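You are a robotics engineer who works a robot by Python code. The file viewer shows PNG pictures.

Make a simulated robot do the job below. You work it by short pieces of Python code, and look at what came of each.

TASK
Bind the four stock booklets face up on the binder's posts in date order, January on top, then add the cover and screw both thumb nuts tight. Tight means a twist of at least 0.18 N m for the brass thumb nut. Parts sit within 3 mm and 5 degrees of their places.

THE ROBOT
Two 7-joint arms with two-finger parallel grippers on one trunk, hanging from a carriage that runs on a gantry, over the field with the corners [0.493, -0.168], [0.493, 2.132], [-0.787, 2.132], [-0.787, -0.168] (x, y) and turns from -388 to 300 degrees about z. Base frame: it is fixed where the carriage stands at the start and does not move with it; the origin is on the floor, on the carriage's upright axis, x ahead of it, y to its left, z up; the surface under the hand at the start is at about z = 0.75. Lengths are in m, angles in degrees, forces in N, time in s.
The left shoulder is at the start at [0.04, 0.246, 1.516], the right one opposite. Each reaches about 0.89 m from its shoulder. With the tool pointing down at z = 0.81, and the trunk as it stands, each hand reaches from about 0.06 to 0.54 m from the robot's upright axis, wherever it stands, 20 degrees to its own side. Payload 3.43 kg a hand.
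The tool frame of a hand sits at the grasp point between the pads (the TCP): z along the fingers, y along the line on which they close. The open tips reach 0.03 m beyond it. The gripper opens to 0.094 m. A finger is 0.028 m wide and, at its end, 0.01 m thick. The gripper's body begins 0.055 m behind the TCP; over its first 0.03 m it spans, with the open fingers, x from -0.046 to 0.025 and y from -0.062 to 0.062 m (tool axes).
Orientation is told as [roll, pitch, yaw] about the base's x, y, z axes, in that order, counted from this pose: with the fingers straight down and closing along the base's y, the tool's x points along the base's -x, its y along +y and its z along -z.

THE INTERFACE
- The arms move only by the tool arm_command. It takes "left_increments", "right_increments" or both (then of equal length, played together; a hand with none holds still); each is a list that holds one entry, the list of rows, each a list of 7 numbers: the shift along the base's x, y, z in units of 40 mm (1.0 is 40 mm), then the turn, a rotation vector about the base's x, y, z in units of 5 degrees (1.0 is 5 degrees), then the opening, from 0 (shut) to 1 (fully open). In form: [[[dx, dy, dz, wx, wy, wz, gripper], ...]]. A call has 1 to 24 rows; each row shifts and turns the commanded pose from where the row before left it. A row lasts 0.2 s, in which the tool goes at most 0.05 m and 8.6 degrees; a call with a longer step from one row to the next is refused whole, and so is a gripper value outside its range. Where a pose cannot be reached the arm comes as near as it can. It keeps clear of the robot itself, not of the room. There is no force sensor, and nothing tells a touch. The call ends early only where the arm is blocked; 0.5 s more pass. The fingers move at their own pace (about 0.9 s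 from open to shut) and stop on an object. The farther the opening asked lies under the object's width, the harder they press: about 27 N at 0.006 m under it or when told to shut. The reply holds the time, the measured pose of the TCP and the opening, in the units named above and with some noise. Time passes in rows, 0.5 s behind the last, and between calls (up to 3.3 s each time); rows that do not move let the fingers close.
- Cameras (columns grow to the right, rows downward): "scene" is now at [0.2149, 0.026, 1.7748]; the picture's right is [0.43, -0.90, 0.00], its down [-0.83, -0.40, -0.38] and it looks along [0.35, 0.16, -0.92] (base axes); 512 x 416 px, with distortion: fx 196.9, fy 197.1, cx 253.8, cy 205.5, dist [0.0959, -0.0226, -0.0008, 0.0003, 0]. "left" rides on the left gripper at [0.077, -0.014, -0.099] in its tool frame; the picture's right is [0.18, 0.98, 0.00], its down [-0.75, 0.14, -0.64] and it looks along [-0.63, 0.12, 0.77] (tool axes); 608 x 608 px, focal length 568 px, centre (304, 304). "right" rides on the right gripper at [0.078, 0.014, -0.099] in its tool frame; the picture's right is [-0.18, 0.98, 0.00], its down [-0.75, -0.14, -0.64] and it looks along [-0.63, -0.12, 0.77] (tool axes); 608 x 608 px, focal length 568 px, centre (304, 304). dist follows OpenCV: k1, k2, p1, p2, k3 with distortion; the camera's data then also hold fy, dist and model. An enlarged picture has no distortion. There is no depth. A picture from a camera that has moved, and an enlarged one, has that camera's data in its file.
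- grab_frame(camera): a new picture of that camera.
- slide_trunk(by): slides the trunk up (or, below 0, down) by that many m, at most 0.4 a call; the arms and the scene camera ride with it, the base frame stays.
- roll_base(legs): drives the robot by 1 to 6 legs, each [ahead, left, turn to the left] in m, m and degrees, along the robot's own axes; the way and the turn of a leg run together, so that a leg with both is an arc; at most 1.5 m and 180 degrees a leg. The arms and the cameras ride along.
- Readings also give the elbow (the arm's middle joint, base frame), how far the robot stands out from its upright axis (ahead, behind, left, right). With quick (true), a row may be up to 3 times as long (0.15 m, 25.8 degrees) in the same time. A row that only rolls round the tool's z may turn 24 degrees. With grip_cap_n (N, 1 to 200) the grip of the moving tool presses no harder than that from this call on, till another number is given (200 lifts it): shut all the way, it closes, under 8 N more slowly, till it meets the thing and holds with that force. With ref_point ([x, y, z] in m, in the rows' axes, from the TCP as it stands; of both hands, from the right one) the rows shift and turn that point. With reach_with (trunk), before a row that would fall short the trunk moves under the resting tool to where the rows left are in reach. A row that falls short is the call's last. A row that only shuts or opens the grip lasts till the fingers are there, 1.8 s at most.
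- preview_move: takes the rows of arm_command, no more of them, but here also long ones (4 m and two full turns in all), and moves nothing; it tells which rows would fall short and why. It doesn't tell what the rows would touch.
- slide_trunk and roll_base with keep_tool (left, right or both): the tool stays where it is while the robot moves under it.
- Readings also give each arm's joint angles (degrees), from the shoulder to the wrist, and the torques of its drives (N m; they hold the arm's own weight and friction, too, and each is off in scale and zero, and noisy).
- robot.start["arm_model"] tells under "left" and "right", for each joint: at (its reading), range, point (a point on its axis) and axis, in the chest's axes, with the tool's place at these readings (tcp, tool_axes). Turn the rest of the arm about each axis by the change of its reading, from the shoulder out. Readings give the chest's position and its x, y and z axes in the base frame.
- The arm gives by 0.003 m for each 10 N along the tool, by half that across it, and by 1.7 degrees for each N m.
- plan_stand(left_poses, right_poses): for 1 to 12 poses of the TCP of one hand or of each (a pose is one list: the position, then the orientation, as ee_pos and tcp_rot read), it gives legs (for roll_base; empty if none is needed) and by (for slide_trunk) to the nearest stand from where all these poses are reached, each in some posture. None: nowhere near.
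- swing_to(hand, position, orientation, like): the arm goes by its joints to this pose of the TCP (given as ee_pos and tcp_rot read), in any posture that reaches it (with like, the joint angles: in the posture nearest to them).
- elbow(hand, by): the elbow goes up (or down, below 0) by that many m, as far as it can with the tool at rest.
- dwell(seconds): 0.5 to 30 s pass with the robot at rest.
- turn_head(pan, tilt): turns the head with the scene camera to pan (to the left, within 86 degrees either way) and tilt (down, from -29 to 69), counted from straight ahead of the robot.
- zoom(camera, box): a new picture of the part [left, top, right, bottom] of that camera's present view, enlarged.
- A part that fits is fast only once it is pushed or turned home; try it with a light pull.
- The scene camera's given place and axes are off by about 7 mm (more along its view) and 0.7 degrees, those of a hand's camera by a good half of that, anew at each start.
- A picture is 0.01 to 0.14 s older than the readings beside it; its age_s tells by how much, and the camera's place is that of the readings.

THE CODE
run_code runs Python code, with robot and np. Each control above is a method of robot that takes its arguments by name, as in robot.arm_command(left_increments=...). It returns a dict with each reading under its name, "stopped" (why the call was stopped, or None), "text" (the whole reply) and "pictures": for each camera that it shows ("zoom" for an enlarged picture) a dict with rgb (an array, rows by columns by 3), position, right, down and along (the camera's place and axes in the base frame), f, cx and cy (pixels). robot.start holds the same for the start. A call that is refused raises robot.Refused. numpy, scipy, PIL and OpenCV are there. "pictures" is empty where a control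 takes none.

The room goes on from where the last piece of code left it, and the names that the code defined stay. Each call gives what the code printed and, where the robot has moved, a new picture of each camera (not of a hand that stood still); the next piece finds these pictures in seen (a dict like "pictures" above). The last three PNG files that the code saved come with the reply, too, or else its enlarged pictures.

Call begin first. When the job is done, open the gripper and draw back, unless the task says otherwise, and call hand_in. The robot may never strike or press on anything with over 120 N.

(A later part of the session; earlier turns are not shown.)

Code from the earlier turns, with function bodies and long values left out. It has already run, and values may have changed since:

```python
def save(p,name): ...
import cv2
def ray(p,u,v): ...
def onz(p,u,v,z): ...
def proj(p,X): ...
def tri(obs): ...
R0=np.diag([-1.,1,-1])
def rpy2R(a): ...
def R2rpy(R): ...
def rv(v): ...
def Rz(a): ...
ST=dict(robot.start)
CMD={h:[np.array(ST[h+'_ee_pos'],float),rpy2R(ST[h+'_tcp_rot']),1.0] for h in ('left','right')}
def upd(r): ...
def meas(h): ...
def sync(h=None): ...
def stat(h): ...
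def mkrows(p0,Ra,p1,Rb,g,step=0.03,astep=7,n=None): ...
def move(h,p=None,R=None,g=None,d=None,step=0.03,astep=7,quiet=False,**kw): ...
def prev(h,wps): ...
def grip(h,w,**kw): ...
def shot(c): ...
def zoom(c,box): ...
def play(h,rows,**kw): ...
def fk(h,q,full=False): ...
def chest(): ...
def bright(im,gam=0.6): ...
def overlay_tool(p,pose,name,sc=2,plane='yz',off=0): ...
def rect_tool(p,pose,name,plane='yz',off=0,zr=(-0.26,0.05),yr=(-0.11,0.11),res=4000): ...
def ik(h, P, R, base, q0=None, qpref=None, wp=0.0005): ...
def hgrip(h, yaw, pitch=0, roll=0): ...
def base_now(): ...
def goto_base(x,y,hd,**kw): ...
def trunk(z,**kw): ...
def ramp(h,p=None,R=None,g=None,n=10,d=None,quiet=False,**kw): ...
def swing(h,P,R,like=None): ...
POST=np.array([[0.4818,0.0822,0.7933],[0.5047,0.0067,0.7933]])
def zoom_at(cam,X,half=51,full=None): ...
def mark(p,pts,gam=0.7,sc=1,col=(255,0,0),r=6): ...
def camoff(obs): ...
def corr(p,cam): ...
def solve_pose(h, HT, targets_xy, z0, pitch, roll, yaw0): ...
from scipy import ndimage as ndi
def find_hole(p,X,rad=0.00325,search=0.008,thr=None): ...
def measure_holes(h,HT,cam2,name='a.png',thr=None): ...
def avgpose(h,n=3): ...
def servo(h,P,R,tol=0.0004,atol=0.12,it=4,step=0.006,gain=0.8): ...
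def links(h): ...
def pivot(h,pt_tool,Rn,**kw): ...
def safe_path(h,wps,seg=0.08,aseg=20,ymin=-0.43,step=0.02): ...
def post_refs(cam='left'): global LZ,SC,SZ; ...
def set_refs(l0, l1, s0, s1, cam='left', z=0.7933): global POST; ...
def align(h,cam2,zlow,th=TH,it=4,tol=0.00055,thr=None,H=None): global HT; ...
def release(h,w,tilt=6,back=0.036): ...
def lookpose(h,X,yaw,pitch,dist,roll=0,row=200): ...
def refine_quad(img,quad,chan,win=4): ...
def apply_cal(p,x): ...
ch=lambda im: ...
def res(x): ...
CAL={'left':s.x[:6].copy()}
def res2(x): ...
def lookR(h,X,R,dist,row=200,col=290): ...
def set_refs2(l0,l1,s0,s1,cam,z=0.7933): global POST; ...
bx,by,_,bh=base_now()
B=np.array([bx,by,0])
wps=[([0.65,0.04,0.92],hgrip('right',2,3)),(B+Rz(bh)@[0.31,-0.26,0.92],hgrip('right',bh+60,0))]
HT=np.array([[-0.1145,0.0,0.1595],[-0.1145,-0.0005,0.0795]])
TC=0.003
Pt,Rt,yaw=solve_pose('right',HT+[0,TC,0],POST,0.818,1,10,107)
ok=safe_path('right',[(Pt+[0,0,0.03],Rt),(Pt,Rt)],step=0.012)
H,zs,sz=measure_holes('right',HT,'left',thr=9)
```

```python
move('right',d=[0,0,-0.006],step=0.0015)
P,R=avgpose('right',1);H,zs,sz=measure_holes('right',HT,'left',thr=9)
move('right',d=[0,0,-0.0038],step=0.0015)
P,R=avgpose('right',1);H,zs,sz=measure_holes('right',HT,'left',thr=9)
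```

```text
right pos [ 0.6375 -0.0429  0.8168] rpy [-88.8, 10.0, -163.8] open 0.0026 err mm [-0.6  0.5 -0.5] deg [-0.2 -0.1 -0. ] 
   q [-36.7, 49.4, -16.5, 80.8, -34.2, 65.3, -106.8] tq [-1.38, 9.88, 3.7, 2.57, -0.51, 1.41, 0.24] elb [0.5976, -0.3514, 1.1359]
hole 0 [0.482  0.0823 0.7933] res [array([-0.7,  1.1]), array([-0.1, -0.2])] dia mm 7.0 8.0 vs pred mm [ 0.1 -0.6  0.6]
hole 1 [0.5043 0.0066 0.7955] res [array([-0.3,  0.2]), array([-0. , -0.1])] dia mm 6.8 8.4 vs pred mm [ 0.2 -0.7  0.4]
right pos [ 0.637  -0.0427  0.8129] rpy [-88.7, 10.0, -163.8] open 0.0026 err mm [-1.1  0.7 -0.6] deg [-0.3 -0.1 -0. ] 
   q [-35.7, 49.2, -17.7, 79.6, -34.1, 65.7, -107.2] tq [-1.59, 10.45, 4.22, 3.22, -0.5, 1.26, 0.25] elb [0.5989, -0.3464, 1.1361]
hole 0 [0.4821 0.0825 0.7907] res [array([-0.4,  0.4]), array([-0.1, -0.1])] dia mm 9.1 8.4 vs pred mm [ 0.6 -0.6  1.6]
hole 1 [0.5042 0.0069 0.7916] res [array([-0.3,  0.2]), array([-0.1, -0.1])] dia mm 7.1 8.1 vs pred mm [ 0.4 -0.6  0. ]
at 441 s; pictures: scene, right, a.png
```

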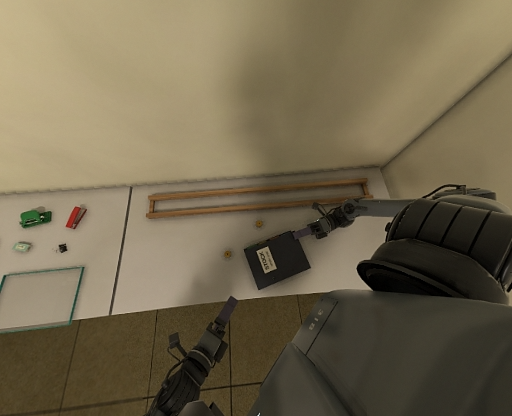

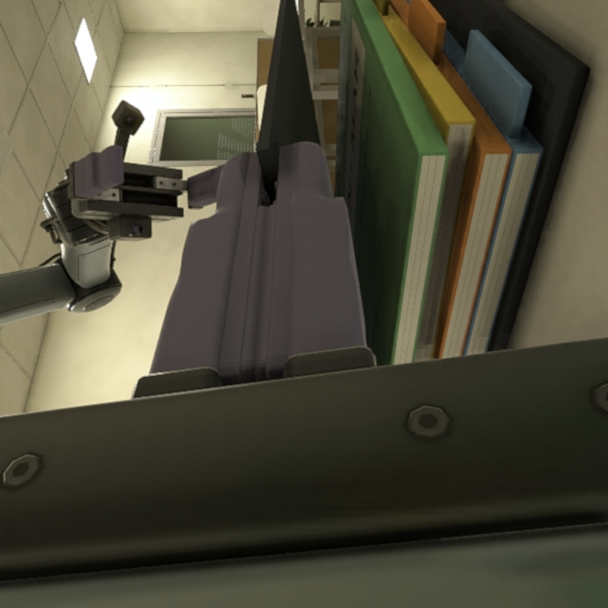

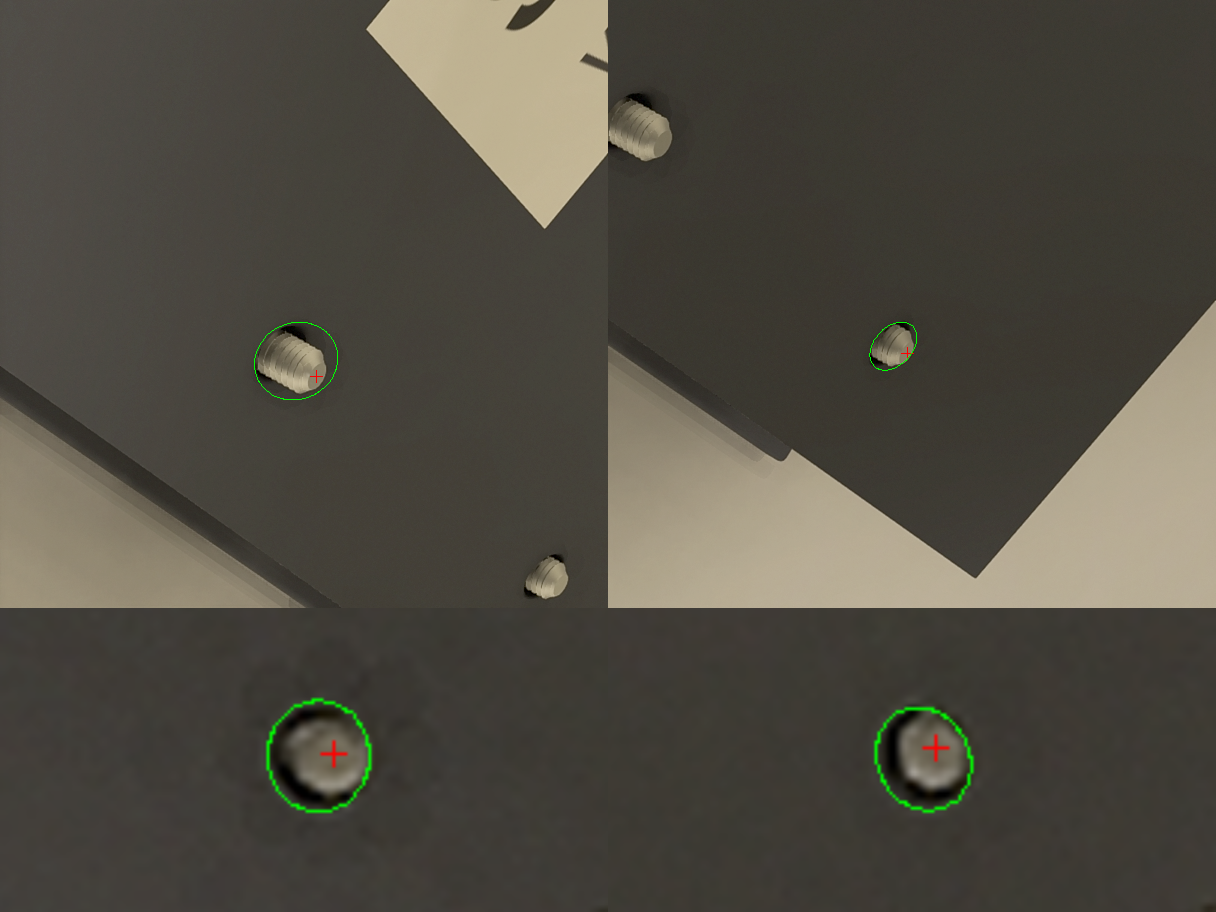

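```python
R=CMD['right'][1];dirv=np.array([R[0,2],R[1,2],0]);dirv/=np.linalg.norm(dirv);side=np.cross([0,0,1],dirv)
Rn=rv(-side*1.1)@rv(dirv*0.7)@R
print('check roll',np.degrees(np.arcsin(Rn[2,0])),'pitch',np.degrees(np.arcsin(-Rn[2,2])))
X=CMD['right'][0]+R@HT[0]+[0,0,-0.001]
move('right',p=X-Rn@HT[0],R=Rn,step=0.0012,astep=0.3)
P,R=avgpose('right',2);print(P)
wmax=2*(P[2]-0.0124-0.7832);print(wmax)
ramp('right',g=wmax/0.094,n=3)
upd(robot.dwell(seconds=0.5))
z=zoom_at('left',POST.mean(0),half=60);save(bright(z['rgb'],0.6),'a.png')
```

```text
check roll 9.30011362836088 pitch -0.10007461291161336
right pos [ 0.6374 -0.0431  0.8069] rpy [-90.0, 9.5, -163.9] open 0.0026 err mm [-1.1  0.6 -1. ] deg [-0.  -0.2  0.1] 
   q [-33.0, 49.0, -20.6, 76.8, -34.4, 68.1, -107.7] tq [-1.75, 10.47, 4.21, 3.36, -0.48, 1.19, 0.34] elb [0.6034, -0.3427, 1.13]
[ 0.6374 -0.0431  0.8068]
0.022399999999999975
right pos [ 0.6373 -0.043   0.8073] rpy [-89.9, 9.5, -163.9] open 0.023 err mm [-1.2  0.7 -0.6] deg [-0.1 -0.2  0.1] 
   q [-33.3, 48.9, -20.3, 77.1, -34.4, 67.9, -107.6] tq [-1.52, 10.62, 4.12, 2.6, -0.38, 1.01, 0.27] elb [0.6024, -0.3417, 1.1286]
at 446 s; pictures: scene, right, a.png
```

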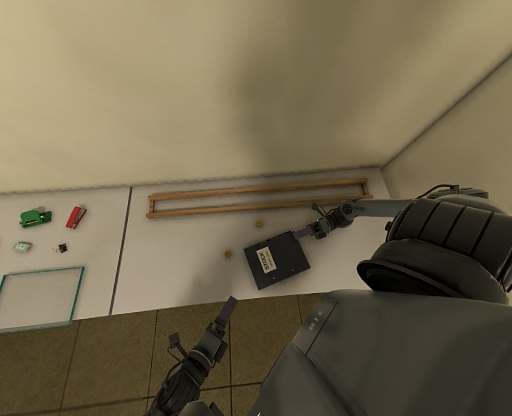

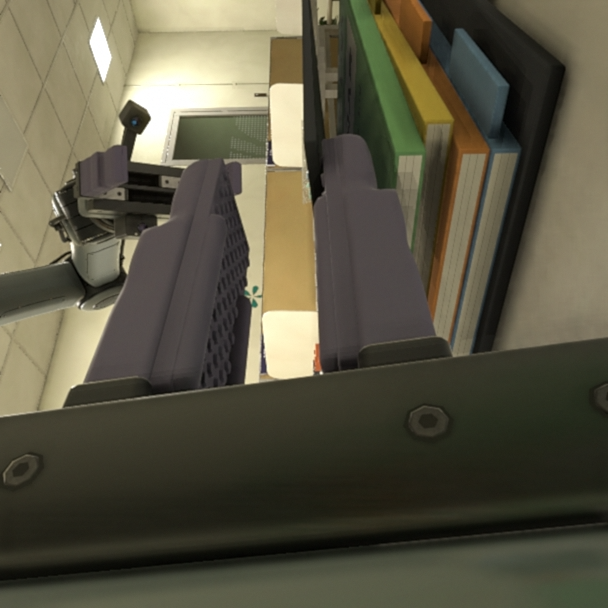

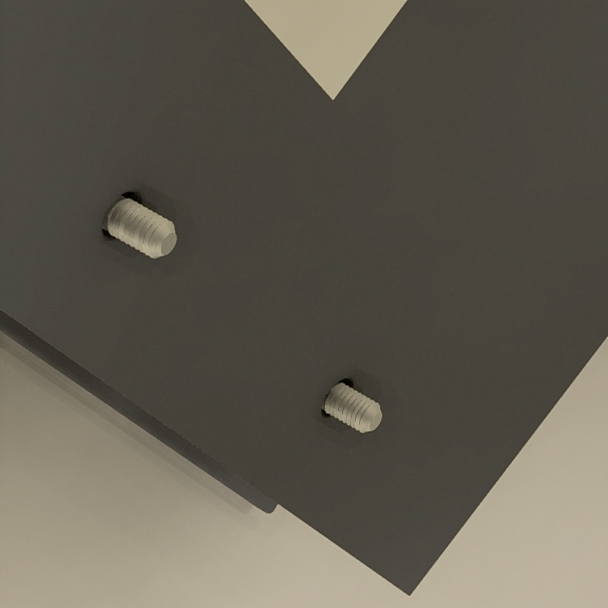

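```python
move('right',d=-dirv*0.028,step=0.0025)
save(bright(shot('right')['rgb'],0.7),'b.png')
move('right',d=[0,0,0.08],step=0.015)
z=zoom_at('left',POST.mean(0),half=60);save(bright(z['rgb'],0.6),'a.png')
SZ=zoom_at('scene',[0.60,0.08,0.78],half=60);save(mark(corr(SZ,'scene'),POST,sc=2),'c.png')
```

```text
right pos [ 0.6436 -0.0702  0.8089] rpy [-89.9, 9.5, -164.0] open 0.0229 err mm [-2.6  0.4  1. ] deg [-0.1 -0.2 -0. ] 
   q [-33.7, 51.0, -21.6, 74.4, -33.9, 72.2, -108.3] tq [-1.91, 10.94, 3.44, 2.04, -0.37, 0.94, 0.21] elb [0.6124, -0.3475, 1.137]
right pos [ 0.6451 -0.0706  0.8888] rpy [-89.8, 9.4, -163.9] open 0.0229 err mm [-1.1  0.   0.9] deg [-0.3 -0.2  0. ] 
   q [-54.1, 51.2, 2.6, 93.8, -37.6, 65.0, -103.6] tq [-3.44, 7.41, 4.97, 3.54, -0.34, 0.83, 0.29] elb [0.5773, -0.3905, 1.1899]
at 450 s; pictures: scene, right, b.png, a.png, c.png
```

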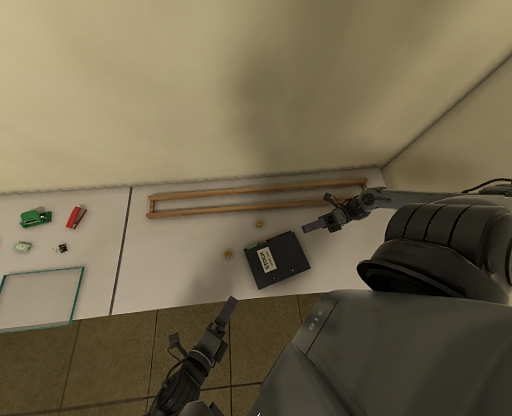

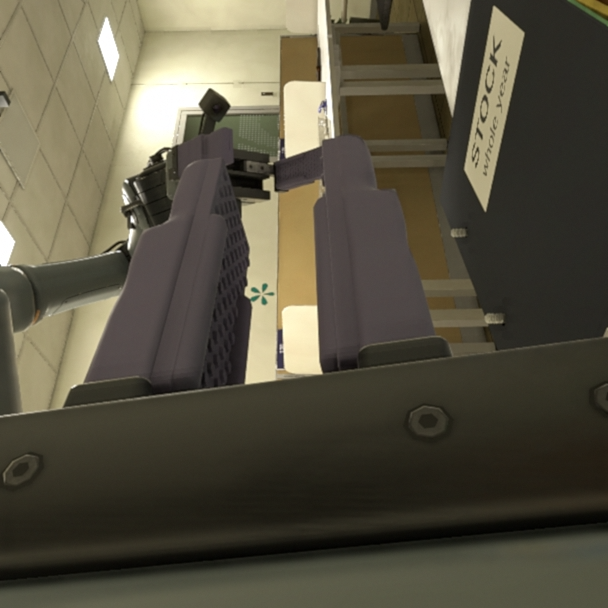

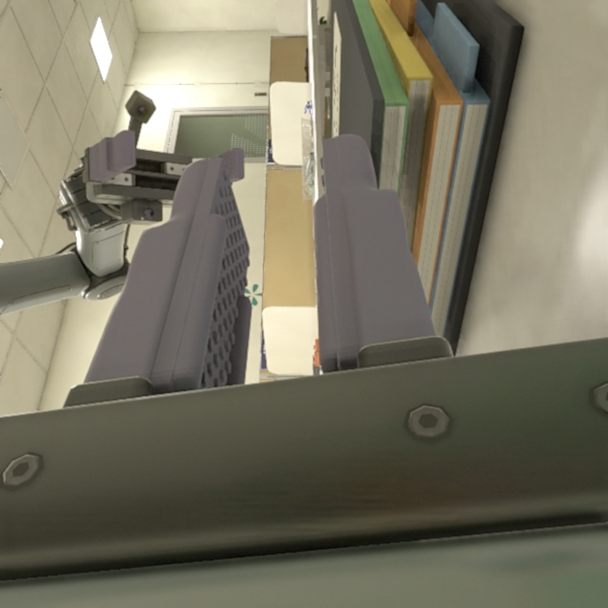

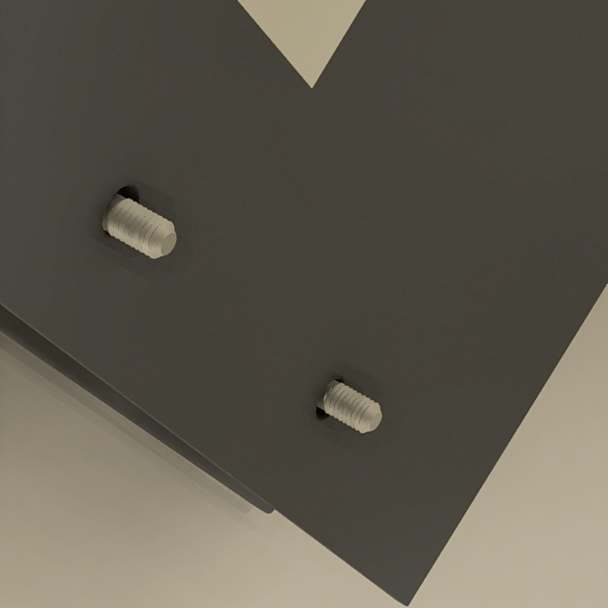

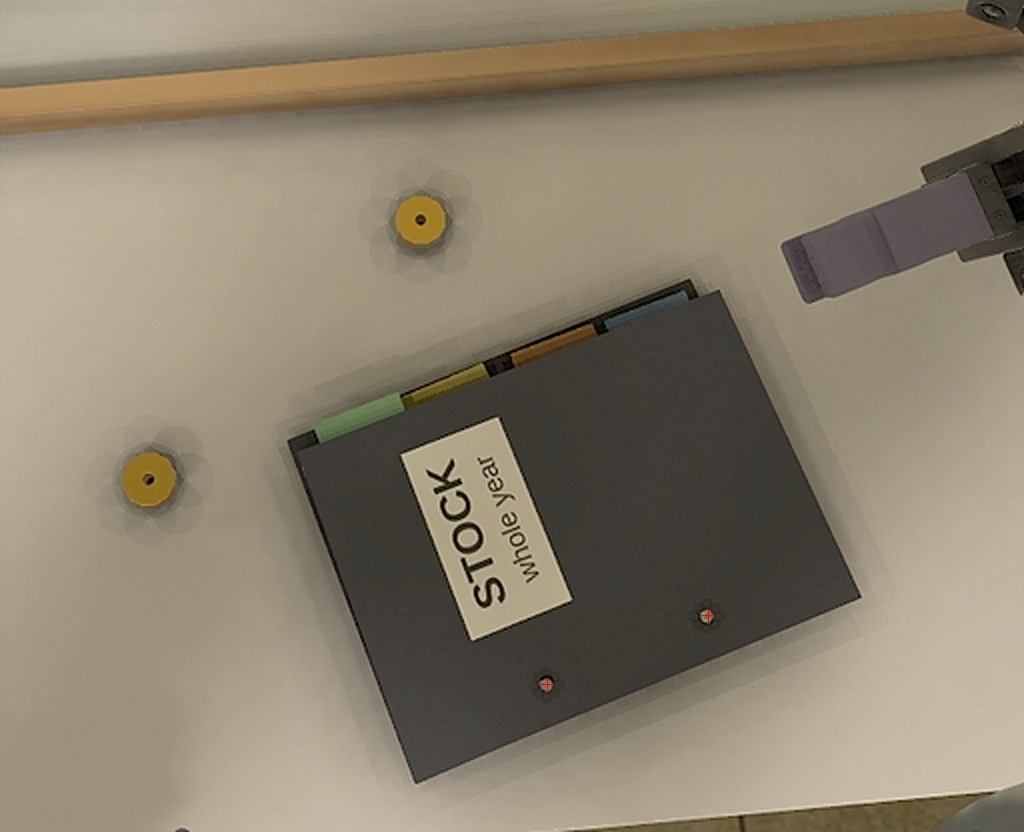

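```python
s=corr(SZ,'scene')
NUT=np.array([onz(s,149/2,480/2,0.764),onz(s,420/2,220/2,0.764)]);print(NUT)
for b in [(0.25,0.10,1.45,-15),(0.28,0.08,1.50,-15),(0.28,0.08,1.47,0)]:
    print(b)
    for nm,X in [('p0',POST[0]+[0,0,0.03]),('p1',POST[1]+[0,0,0.03]),('n1',NUT[0]+[0,0,0.02]),('n2',NUT[1]+[0,0,0.02])]:
        q,e,pts=ik('left',X,Rz(-45)@R0,b,q0=[10,10,-30,70,0,-70,0]);print('  ',nm,np.round(q),round(e,3),pts[3])
    Rr=hgrip('right',60,25);Pr=lookR('right',POST.mean(0),Rr,0.33)
    q,e,pts=ik('right',Pr,Rr,b,q0=[-20,30,0,80,-40,20,-90]);print('   Rview',Pr,np.round(q),round(e,3),pts[3])
    q,e,pts=ik('right',[0.62,-0.02,0.81],hgrip('right',70,45),b,q0=[-20,30,0,80,-40,20,-90]);print('   Rpress',np.round(q),round(e,3),pts[3])
```

```text
[[0.5906 0.2575 0.764 ]
 [0.7078 0.1153 0.764 ]]
(0.25, 0.1, 1.45, -15)
   p0 [-12.  12. -46.  95.   0. -78.  17.] 0.0 [0.3197 0.3888 1.1169]
   p1 [ -2.   3. -50.  84.  -2. -79.  22.] 0.0 [0.3568 0.3228 1.1098]
   n1 [-15.  16. -12.  89. -33. -67.  17.] 0.0 [0.3231 0.4286 1.1265]
   n2 [  9.  -0. -17.  62.  -8. -71.  -5.] 0.0 [0.43   0.2956 1.1203]
   Rview [ 0.4731 -0.1532  0.8507] [ -13.   34.  -19.   77.  -55.   19. -103.] 0.0 [ 0.1459 -0.3144  1.1639]
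   Rpress [ 15.  16. -41.  61. -48. -11. -96.] 0.0 [ 0.3108 -0.248   1.1363]
(0.28, 0.08, 1.5, -15)
   p0 [-13.  14. -49.  88.   1. -69.  20.] 0.0 [0.3476 0.38   1.1694]
   p1 [ -4.   5. -53.  77.  -0. -71.  23.] 0.0 [0.3806 0.3137 1.1598]
   n1 [-14.  22. -21.  81. -27. -56.  19.] 0.0 [0.3628 0.4326 1.1842]
   n2 [  8.   2. -20.  56.  -9. -62.  -2.] 0.0 [0.4555 0.287  1.1683]
   Rview [ 0.4731 -0.1532  0.8507] [ -11.   30.  -23.   65.  -54.   23. -111.] 0.0 [ 0.1861 -0.3153  1.201 ]
   Rpress [  13.   11.  -41.   51.  -44.   -8. -106.] 0.0 [ 0.3367 -0.2379  1.1772]
(0.28, 0.08, 1.47, 0)
   p0 [ -8.  11. -56.  89.   1. -76.  11.] 0.0 [0.292  0.3662 1.1333]
   p1 [ -0.   1. -60.  77.  -1. -76.  17.] 0.0 [0.335  0.3043 1.1308]
   n1 [-11.   9. -18.  82. -13. -68. -14.] 0.001 [0.2862 0.3674 1.134 ]
   n2 [ 19.  -3. -35.  47. -18. -63.   6.] 0.001 [0.4533 0.2889 1.1592]
   Rview [ 0.4731 -0.1532  0.8507] [ -33.   31.   -7.   80.  -46.   25. -106.] 0.0 [ 0.1875 -0.339   1.2086]
   Rpress [ -3.  23. -29.  74. -40. -11. -96.] 0.0 [ 0.3288 -0.2821  1.1502]
at 450 s; pictures: none, as the robot has not moved
```

```python
bx,by,_,bh=base_now();B=np.array([bx,by,0])
ok=safe_path('right',[(B+Rz(bh)@[0.33,-0.21,0.92],hgrip('right',bh+58,12))],ymin=-0.43)
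trunk(1.49)
goto_base(0.28,0.12,bh);goto_base(*base_now()[:2],-15)
stat('right');stat('left')
r=upd(robot.turn_head(pan=5,tilt=69))
Rl=Rz(-45)@R0;Pl=np.array([0.57,0.29,0.93])
q,e,pts=ik('left',Pl,Rl,base_now(),q0=[-10,15,-25,90,0,-75,0]);print(np.round(q),e,pts[3])
```

```text
right pos [0.678  0.1366 0.9192] rpy [-77.9, -0.1, -167.2] open 0.0229 err mm [-3.2  1.6 -0.8] deg [-0.1  0.1  0. ] 
   q [-32.4, 40.0, 0.3, 111.3, -38.1, 21.6, -74.1] tq [1.1, 7.68, 5.67, 6.96, 0.59, 0.96, 0.19] elb [0.5728, -0.3267, 1.1019]
chest [0.2984, 0.0515, 1.4885]
['robot x, y, heading: [0.2789, 0.1189, 44.8]', 'stands out: [0.359, 0.145, 0.614, 0.54]']
['robot x, y, heading: [0.2802, 0.1183, -15.0]', 'stands out: [0.359, 0.145, 0.613, 0.54]']
right pos [ 0.5457 -0.1681  1.0718] rpy [-77.8, 0.1, 133.1] open 0.0229 err mm [0. 0. 0.] deg [0. 0. 0.] 
   q [-32.6, 39.8, 0.8, 111.5, -38.5, 21.5, -74.1] tq [1.31, 7.08, 5.51, 6.24, 0.53, 0.89, 0.23] elb [0.0921, -0.3082, 1.2483]
left pos [0.4988 0.1426 1.0737] rpy [52.1, 0.4, 175.3] open 0.0937 err mm [0. 0. 0.] deg [0. 0. 0.] 
   q [-1.2, 63.7, -56.8, 134.3, -21.9, -16.0, -63.9] tq [3.38, 10.16, 3.91, 8.49, 1.03, 0.57, -0.06] elb [0.47, 0.6277, 1.314]
[-32.   0.   5. 117. -27. -84.  -7.] 0.002005552897063587 [0.2349 0.3897 1.1854]
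at 462 s; pictures: scene, right, left
```

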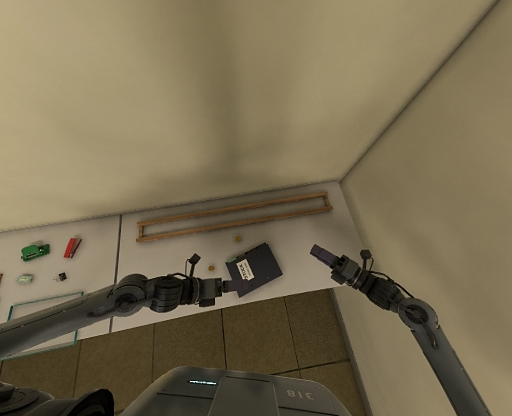

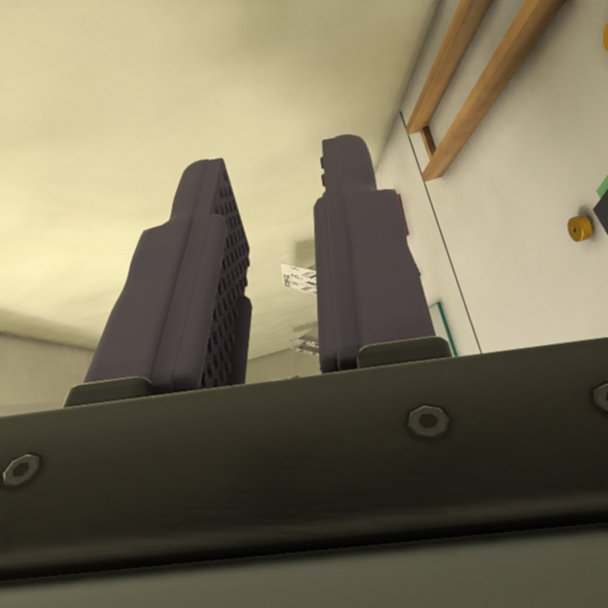

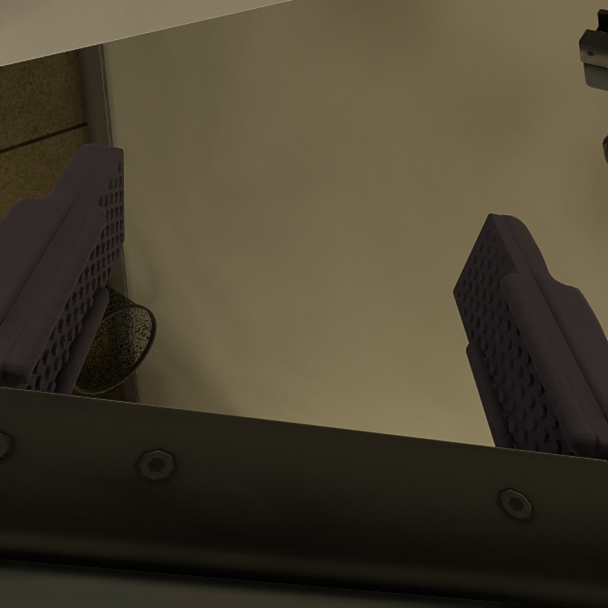

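```python
Pl=np.array([NUT[0][0],NUT[0][1],0.90])
q,e,pts=ik('left',Pl,Rl,base_now(),q0=[-15,20,-25,95,-10,-75,0]);print(np.round(q),e,pts[3])
swing('left',Pl,Rl,like=q)
move('left',p=[NUT[0][0],NUT[0][1],0.805],R=Rl,g=0.55,step=0.015)
upd(robot.dwell(seconds=0.5))
z=apply_cal(zoom_at('left',NUT[0],half=75),CAL['left']);save(mark(z,[NUT[0]]),'a.png')
```

```text
[-26.   6.  -4. 108. -21. -81.  -3.] 0.0009365994371989391 [0.2748 0.406  1.1717]
[]
left pos [0.5907 0.2589 0.8997] rpy [0.2, -0.1, -44.9] open 0.0937 err mm [0. 0. 0.] deg [0. 0. 0.] 
   q [-25.8, 5.7, -5.2, 108.3, -18.7, -81.4, -4.7] tq [1.67, 1.43, 0.45, 9.08, 0.38, -0.18, -0.03] elb [0.2753, 0.412, 1.1701]
left pos [0.5925 0.2549 0.8047] rpy [-0.2, 0.4, -45.0] open 0.0513 err mm [ 1.9 -2.6 -0.3] deg [0.1 0.4 0. ] 
   q [-18.8, 10.3, -12.8, 88.3, -14.1, -67.3, -1.8] tq [1.92, 2.18, 1.21, 8.69, 0.33, -0.12, -0.08] elb [0.3171, 0.4188, 1.1595]
at 468 s; pictures: scene, left, a.png
```

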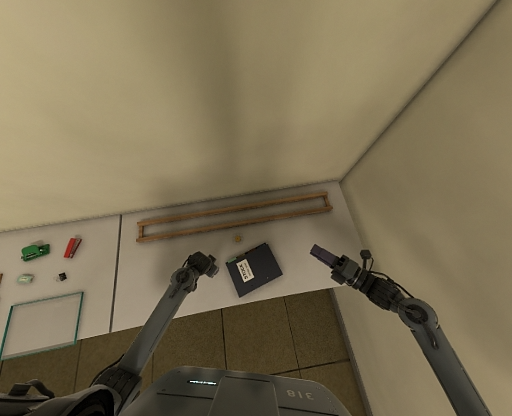

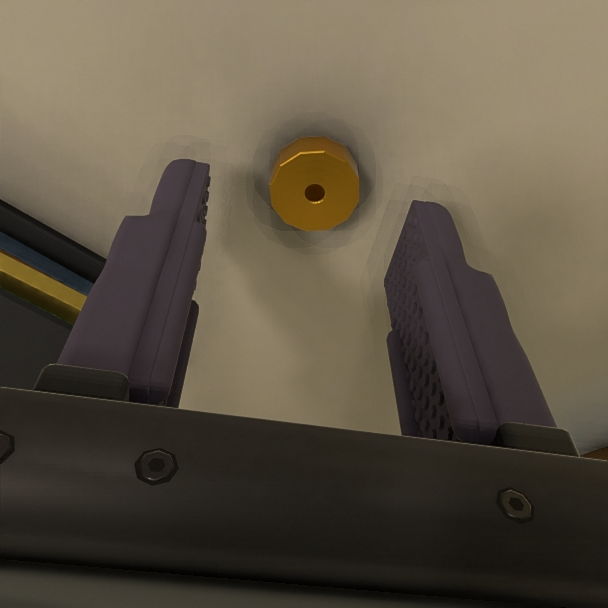

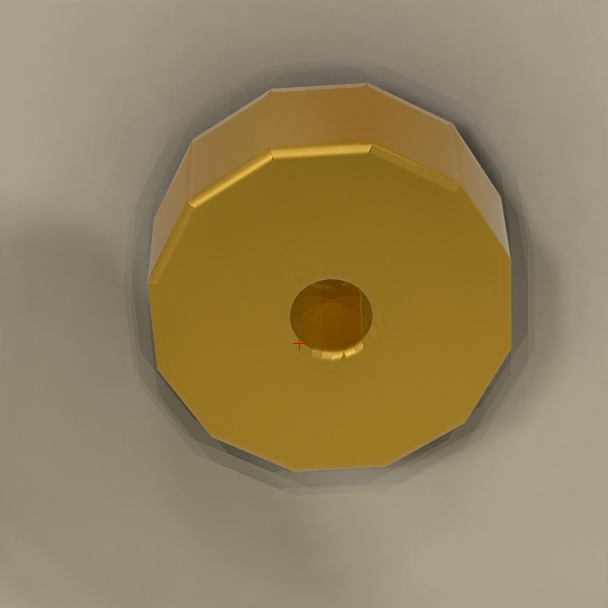

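```python
def nut_hole(z,X):
    u=proj(z,X);d=np.linalg.norm(X-z['position']);r=0.003*z['f']/d
    im=cv2.GaussianBlur(z['rgb'].astype(np.float32),(0,0),1.2);g=im[...,1]
    yy,xx=np.mgrid[:g.shape[0],:g.shape[1]];dd=np.hypot(xx-u[0],yy-u[1])
    ref=np.median(g[(dd<2.6*r)]);m=(g<0.83*ref)&(dd<2.7*r)
    m=ndi.binary_fill_holes(ndi.binary_opening(m,iterations=2));lab,n=ndi.label(m)
    i=1+np.argmax(ndi.sum(m,lab,range(1,n+1)));cnt=max(cv2.findContours((lab==i).astype(np.uint8),cv2.RETR_EXTERNAL,cv2.CHAIN_APPROX_NONE)[0],key=len)
    hull=np.zeros(m.shape,np.uint8);cv2.fillConvexPoly(hull,cv2.convexHull(cnt),1);cnt=max(cv2.findContours(hull,cv2.RETR_EXTERNAL,cv2.CHAIN_APPROX_NONE)[0],key=len)
    return cv2.fitEllipse(cnt)
def roll(h,deg,step=20,dz=0,g=None,quiet=True,**kw):
    # turn about the tool's own z; positive = clockwise seen from above for a downward tool
    p,R,g0=CMD[h];g=g0 if g is None else g;n=max(1,int(np.ceil(abs(deg)/step)));ax=R[:,2]
    rows=[[0.,0.,float(dz/n/0.04),*map(float,ax*deg/n/5),float(g)] for _ in range(n)]
    CMD[h]=[p+[0,0,dz],rv(ax*deg)@R,g];r=play(h,rows,**kw)
    if not quiet: stat(h)
    return r
NV=[];ims=[]
for a in [0,-135,90,90,90]:
    if a: roll('left',a)
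    P,R=avgpose('left',2)
    z=apply_cal(zoom_at('left',NUT[0],half=75),CAL['left']);e=nut_hole(z,NUT[0]+[0.001,0.001,0]);X=onz(z,e[0][0]+.5,e[0][1]+.5,0.764)
    NV.append((z,e,P,R));print(np.round(R2rpy(R),1),ST['left_joint angles'],P,X,'dia',max(e[1])/z['f']*np.linalg.norm(X-z['position']))
    im=z['rgb'].copy();cv2.ellipse(im,e,(0,255,0),1);ims.append(im[150:500,150:450])
save(np.hstack(ims),'a.png')
```

```text
[ -0.2   0.4 -45. ] [-18.9, 10.3, -12.8, 88.3, -14.1, -67.3, -1.8] [0.5925 0.2549 0.8049] [0.5901 0.2606 0.764 ] dia 0.005933950493368552
[-0.1  0.1 89.9] [-21.3, -6.3, -2.2, 88.5, 16.7, -66.4, 89.0] [0.5908 0.2564 0.8051] [0.5898 0.2605 0.764 ] dia 0.005694523738036736
[ 0.  -0.1  0.1] [-18.1, 13.4, -15.2, 88.3, -18.9, -65.9, 51.1] [0.5907 0.255  0.8056] [0.5883 0.2603 0.764 ] dia 0.005866176344693148
[ -0.1   0.3 -89.8] [-2.1, 31.5, -41.4, 85.8, -40.3, -55.6, 6.4] [0.5913 0.2563 0.8055] [0.5908 0.2611 0.764 ] dia 0.00591663541512558
[  -0.1    0.3 -179.9] [18.8, 39.4, -73.6, 85.9, -41.6, -44.2, -57.6] [0.5905 0.2565 0.8056] [0.5901 0.2597 0.764 ] dia 0.007176216536345943
at 479 s; pictures: scene, left, a.png
```

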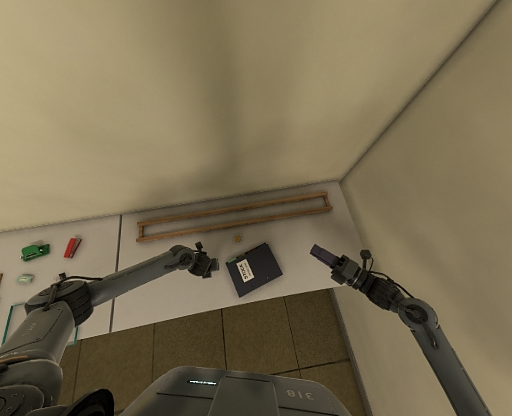

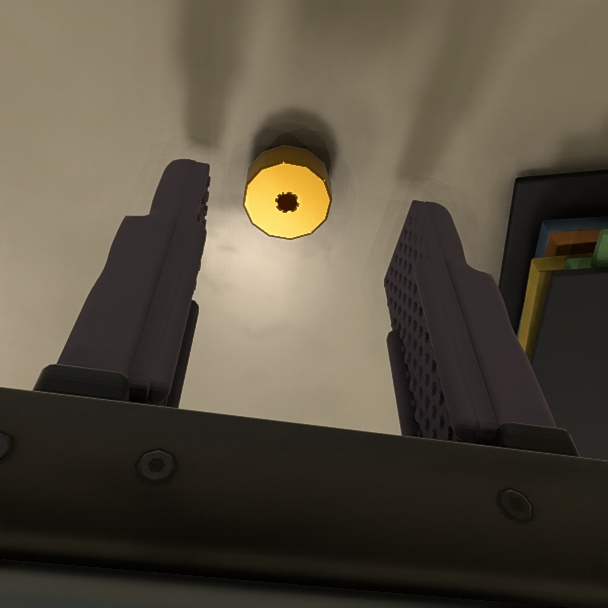

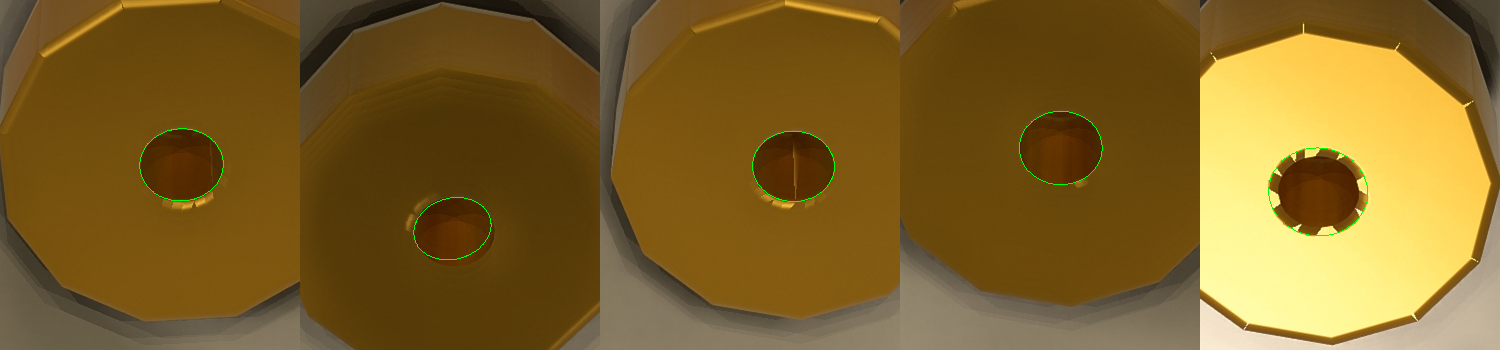

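```python
N1=np.array([0.5898,0.2604,0.764])
z=NV[0][0]
fl=[]
for a,b in [((511,258),(511,352)),((148,283),(157,373)),((294,471),(387,467))]:
    d=onz(z,*b,0.7635)-onz(z,*a,0.7635);fl.append(np.degrees(np.arctan2(d[1],d[0]))%30)
print(fl,'across flats',np.linalg.norm(onz(z,511,305,0.7635)-onz(z,152,328,0.7635)))
yawN=np.mean(fl)+30*round((30-np.mean(fl))/30);print(yawN)
roll('left',-((yawN+180)%360));stat('left')
Rn=Rz(yawN)@R0
P,R=servo('left',[N1[0],N1[1],0.7975],Rn,it=3)
P,R=servo('left',[N1[0],N1[1],0.7848],Rn,it=4,step=0.004)
z=apply_cal(zoom_at('left',N1,half=100),CAL['left']);e=nut_hole(z,N1);X=onz(z,e[0][0]+.5,e[0][1]+.5,0.764);print('nut in tool',R.T@(X-P))
```

```text
[np.float64(29.022063763608866), np.float64(28.426914198444855), np.float64(28.339023932776463)] across flats 0.025168366272696693
28.596000631610064
left pos [0.5904 0.2564 0.8059] rpy [0.0, 0.1, 28.6] open 0.0513 err mm [-0.2 -1.1  0.9] deg [-0.   0.1  0. ] 
   q [-20.2, 7.4, -10.7, 88.9, -8.5, -67.4, 64.0] tq [2.33, 1.6, 0.87, 8.64, 0.41, -0.17, -0.1] elb [0.3054, 0.407, 1.1635]
servo 2 err mm [-0.8  0.6 -1.5] deg [-0.12 -0.41  0.2 ] cmd-meas [ 1.   0.7 -0. ]
servo 3 err mm [ 0.95 -0.2   0.5 ] deg [ 0.28 -0.3  -0.2 ] cmd-meas [-0.7  2.3 -1.4]
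nut in tool [0.0018 0.0004 0.0213]
at 494 s; pictures: scene, left, 756_zoom.png
```

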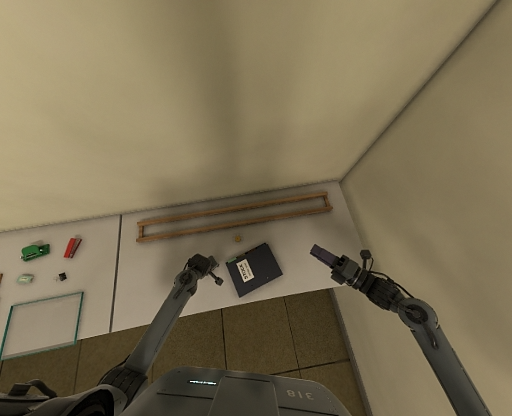

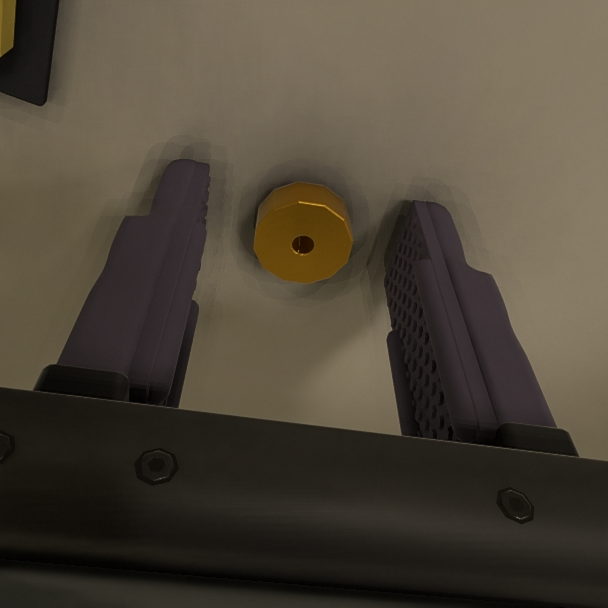

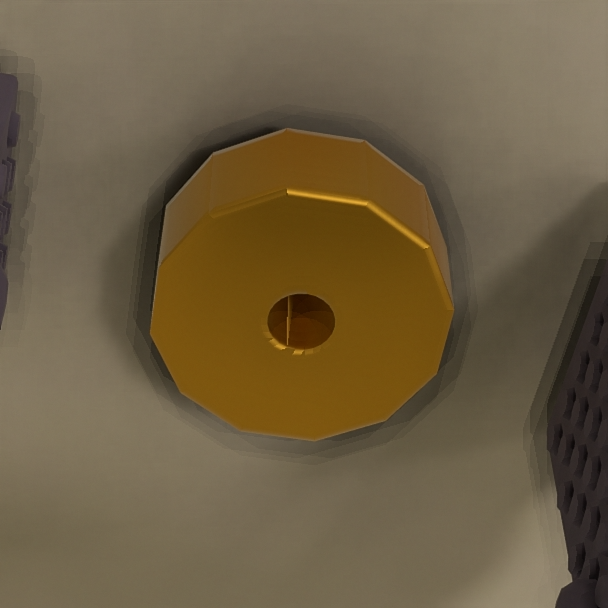

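```python
def nut_in_tool(Xg,ztop,name=None):
    P,R=avgpose('left',2);z=apply_cal(zoom_at('left',Xg,half=100),CAL['left']);e=nut_hole(z,Xg);X=onz(z,e[0][0]+.5,e[0][1]+.5,ztop)
    if name: im=z['rgb'].copy();cv2.ellipse(im,e,(0,255,0),1);save(im,name)
    return R.T@(X-P),P,R
for k in range(3):
    v,P,R=nut_in_tool(N1,0.764,'a.png');print(np.round(v*1e3,2),np.round(R.T@(N1-P)*1e3,2))
    ex=(v[0]+(R.T@(N1-P))[0])/2
    if abs(ex)<0.0004: break
    move('left',d=R[:,0]*ex,quiet=True)
move('left',g=0.0,grip_cap_n=14);upd(robot.dwell(seconds=1.0));stat('left')
v,P,R=nut_in_tool(N1,0.764,'a.png');print(np.round(v*1e3,2));NT=v.copy()
move('left',d=[0,0,0.075],step=0.012)
```

```text
[ 1.8   0.51 21.29] [ 0.89  0.7  21.3 ]
[-0.61  0.82 20.31] [-0.46  0.44 20.3 ]
[-0.64  0.81 20.31] [-0.46  0.44 20.3 ]
left pos [0.5909 0.2608 0.7854] rpy [-0.1, 0.3, 28.5] open 0.0241 err mm [ 1.1 -1.6  1.5] deg [-0.4  0.2 -0.2] 
   q [-18.7, 7.3, -10.6, 83.8, -8.3, -63.9, 63.1] tq [1.89, 1.04, 0.55, 8.52, 0.41, -0.02, -0.08] elb [0.3188, 0.4044, 1.1588]
left pos [0.5907 0.2608 0.7854] rpy [-0.1, 0.2, 28.5] open 0.0242 err mm [ 0.9 -1.6  1.5] deg [-0.4  0.1 -0.2] 
   q [-18.7, 7.3, -10.7, 83.8, -8.3, -63.9, 63.1] tq [2.21, 0.78, 0.63, 8.51, 0.27, -0.14, -0.08] elb [0.3188, 0.4044, 1.1588]
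[ 0.55  0.05 21.4 ]
left pos [0.5889 0.2604 0.8585] rpy [0.2, -0.1, 28.5] open 0.0001 err mm [-0.9 -2.  -0.4] deg [ 0.  -0.  -0.2] 
   q [-24.5, 6.6, -7.8, 100.8, -10.2, -75.5, 62.9] tq [1.98, 0.19, 0.73, 9.06, 0.34, -0.11, -0.05] elb [0.2843, 0.4119, 1.1673]
at 504 s; pictures: scene, left, a.png
```

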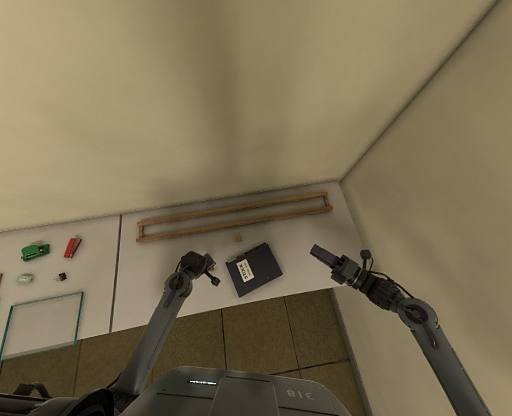

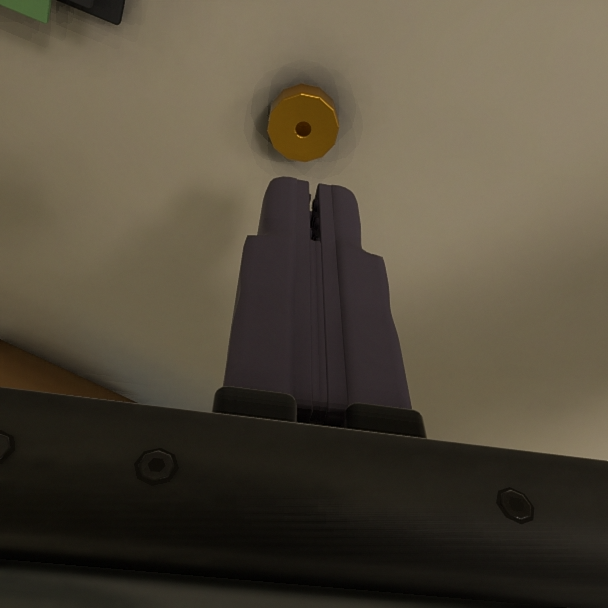

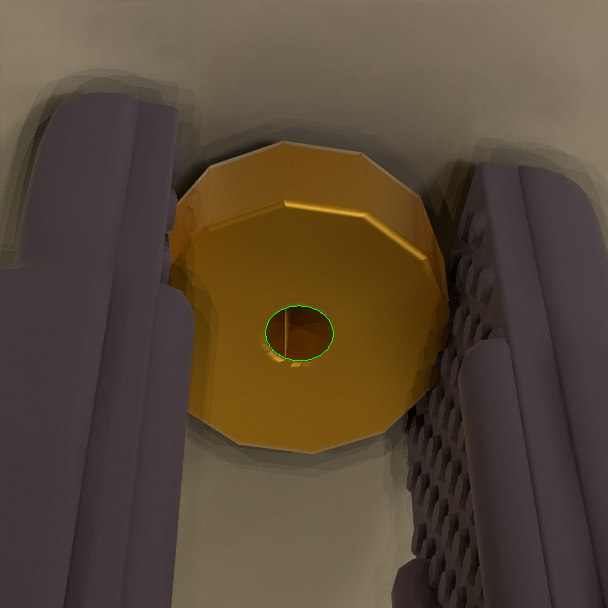

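```python
move('left',g=0.55,grip_cap_n=200,quiet=True)
move('left',d=[0,0,-0.058],step=0.012)
v,P,R=nut_in_tool(N1,0.764,'a.png');print(np.round(v*1e3,2),P+R@v)
```

```text
left pos [0.5892 0.2605 0.8004] rpy [0.2, 0.0, 28.5] open 0.0517 err mm [-0.6 -1.9 -0.5] deg [-0.   0.1 -0.2] 
   q [-20.3, 7.8, -10.5, 88.2, -8.6, -66.7, 63.7] tq [1.98, 1.33, 0.94, 8.81, 0.36, -0.07, -0.12] elb [0.3064, 0.4078, 1.1616]
[-0.11  1.85 36.4 ] [0.5885 0.2624 0.764 ]
at 508 s; pictures: scene, left, a.png
```

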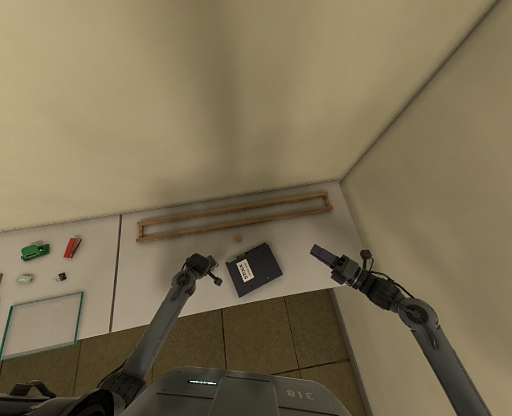

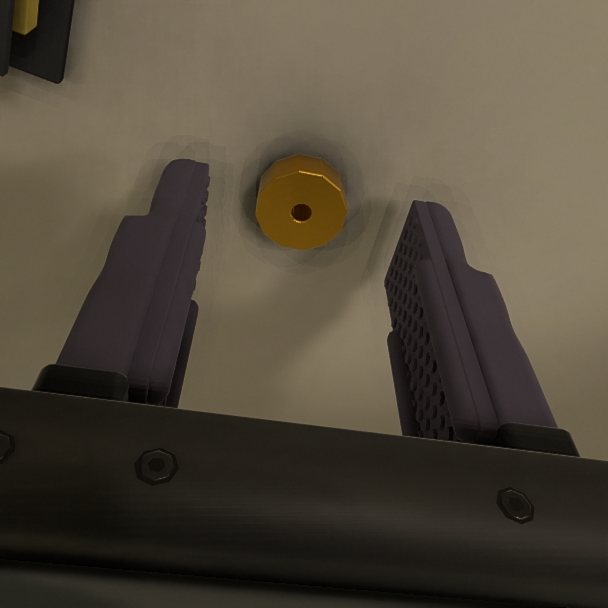

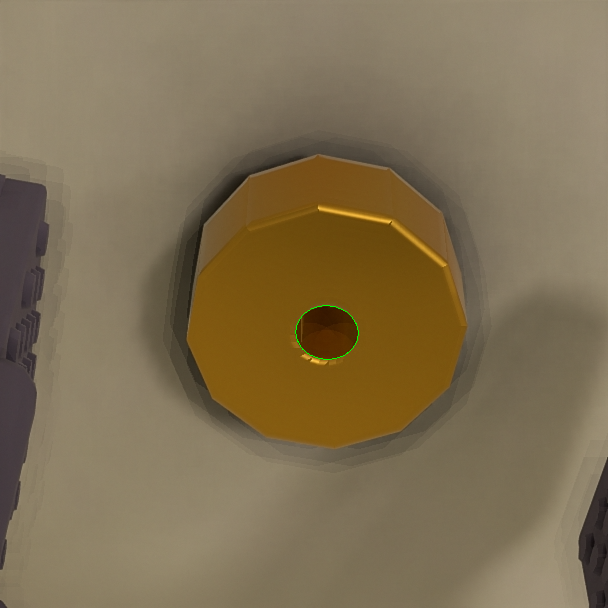

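```python
N1=np.array([0.5891,0.2624,0.764])
z=apply_cal(zoom_at('left',N1,half=100),CAL['left'])
fl=[]
for a,b in [((199,273),(188,335)),((466,325),(453,381)),((320,206),(391,221))]:
    d=onz(z,*b,0.7635)-onz(z,*a,0.7635);fl.append(np.degrees(np.arctan2(d[1],d[0]))%30)
print(fl)
Rn=Rz(np.median([f if f>15 else f+30 for f in fl]))@R0
P,R=servo('left',[N1[0],N1[1],0.7815],Rn,it=4,step=0.004)
v,P,R=nut_in_tool(N1,0.764);print(np.round(v*1e3,2),np.round(R.T@(N1-P)*1e3,2))
move('left',g=0.30,quiet=True);ramp('left',g=0.0,n=5);upd(robot.dwell(seconds=0.5));stat('left')
za=zoom('left',[180,130,420,370])
move('left',d=[0,0,0.004],step=0.001);upd(robot.dwell(seconds=1));stat('left')
zb=zoom('left',[180,130,420,370]);save(np.hstack([bright(za['rgb'],0.7),bright(zb['rgb'],0.7)]),'a.png')
```

```text
[np.float64(27.68979000836053), np.float64(0.792267729949728), np.float64(25.809777518046843)]
servo 3 err mm [ 0.3 -0.8  0.1] deg [-0.18  0.13  0.31] cmd-meas [ 0.2  1.6 -0.7]
[ 1.04 -0.08 17.6 ] [-0.17  0.88 17.6 ]
left pos [0.5894 0.2616 0.7815] rpy [-0.1, 0.2, 28.0] open 0.0233 err mm [-0.2 -1.6  0.6] deg [-0.2  0.1  0.1] 
   q [-18.7, 7.4, -10.5, 83.4, -8.7, -63.4, 62.9] tq [2.41, 1.16, 0.8, 8.36, 0.33, -0.09, -0.04] elb [0.3158, 0.4032, 1.1609]
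left pos [0.5894 0.2616 0.7815] rpy [-0.1, 0.2, 28.0] open 0.0233 err mm [-0.2 -1.6  0.6] deg [-0.2  0.1  0.1] 
   q [-18.7, 7.4, -10.5, 83.4, -8.7, -63.4, 62.9] tq [2.45, 1.19, 0.65, 8.34, 0.32, -0.13, -0.05] elb [0.3158, 0.4032, 1.1609]
left pos [0.5907 0.2619 0.785 ] rpy [-0.2, 0.2, 28.0] open 0.0233 err mm [ 1.1 -1.3  0.1] deg [-0.3  0.   0.1] 
   q [-19.0, 7.4, -10.3, 84.4, -8.8, -64.0, 62.9] tq [1.96, 0.56, 0.92, 8.77, 0.27, -0.15, -0.06] elb [0.3124, 0.4045, 1.1604]
left pos [0.5906 0.2619 0.7849] rpy [-0.1, 0.2, 28.0] open 0.0233 err mm [ 1.  -1.3  0. ] deg [-0.2  0.1  0.1] 
   q [-19.0, 7.4, -10.3, 84.4, -8.8, -64.0, 62.9] tq [2.37, 1.1, 0.8, 8.54, 0.25, -0.08, -0.05] elb [0.3124, 0.4045, 1.1604]
at 521 s; pictures: scene, left, a.png
```

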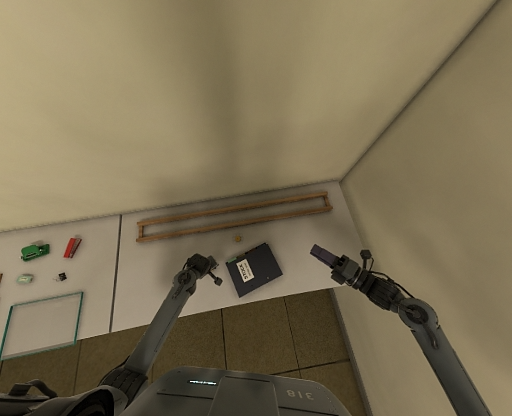

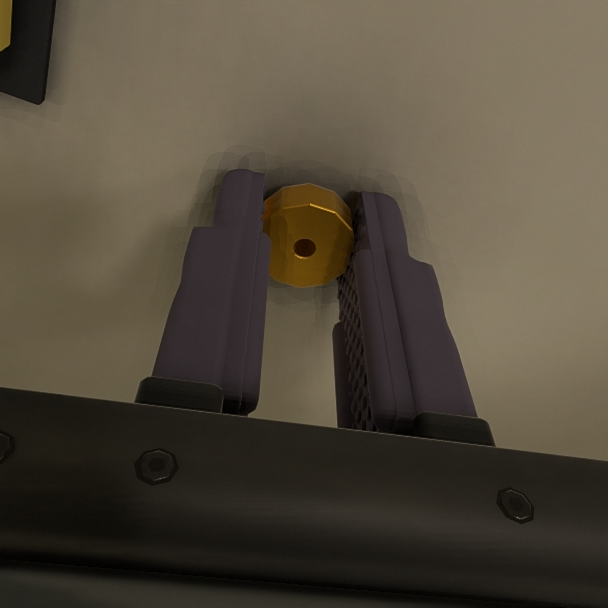

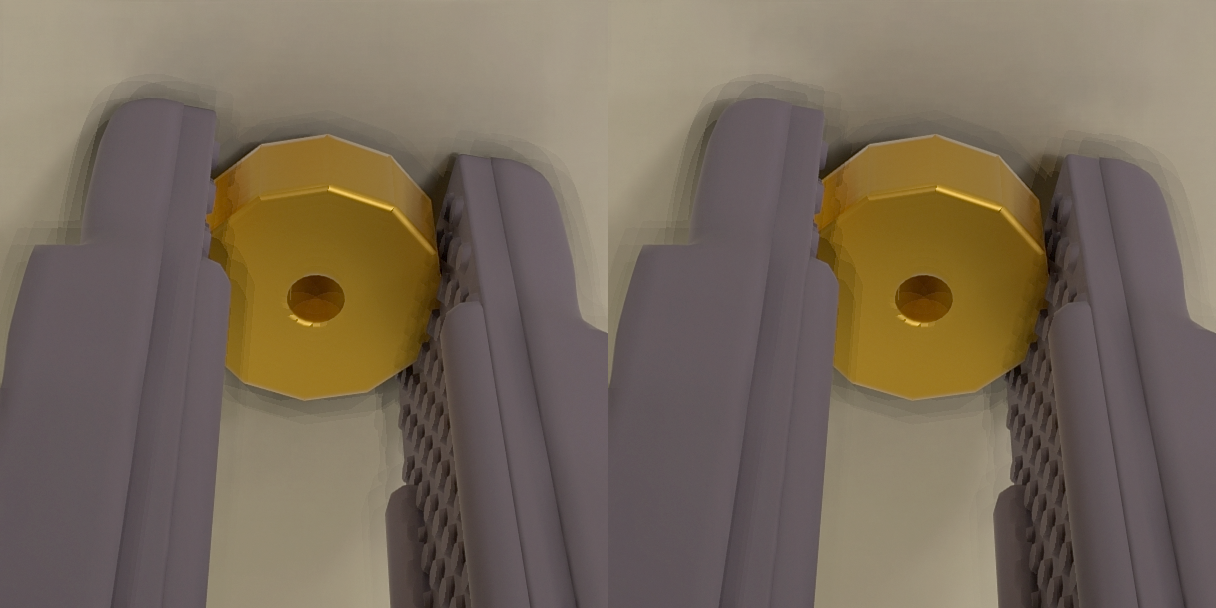

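```python
def held_px():
    z=zoom('left',[240,185,370,315]);P,R=meas('left');z=apply_cal(z,CAL['left']);e=nut_hole(z,P+R@[0.001,0,0.0176]);return np.round(e[0],1),z
print(held_px()[0])
upd(robot.dwell(seconds=6));print(held_px()[0],ST['left_opening'])
move('left',d=[0,0,0.006],step=0.003,quiet=True);print(held_px()[0],ST['left_opening'])
Rr=hgrip('right',60,25);Pr=lookR('right',POST.mean(0),Rr,0.35,row=180);print(Pr)
r=prev('right',[(Pr,Rr)])
CMD['right'][2]=1.0
ok=safe_path('right',[(Pr,Rr)],ymin=-0.42)
print(held_px()[0],ST['left_opening'])
```

```text
[302.3 293.3]
[302.3 293.3] 0.0232
[302.4 293.3] 0.0232
[ 0.4621 -0.1711  0.8601]
every row is in reach
right pos [ 0.4606 -0.1712  0.8618] rpy [-65.2, -0.1, 150.1] open 0.0939 err mm [-1.5 -0.1  1.7] deg [ 0.2 -0.   0.1] 
   q [-10.5, 41.7, -30.9, 70.4, -46.4, 32.3, -102.2] tq [3.3, 9.72, 4.03, 3.95, -0.65, 0.81, 0.21] elb [0.1816, -0.3302, 1.2235]
[302.4 293.3] 0.0232
at 531 s; pictures: scene, right, left, 816_zoom.png, 818_zoom.png, 823_zoom.png
```

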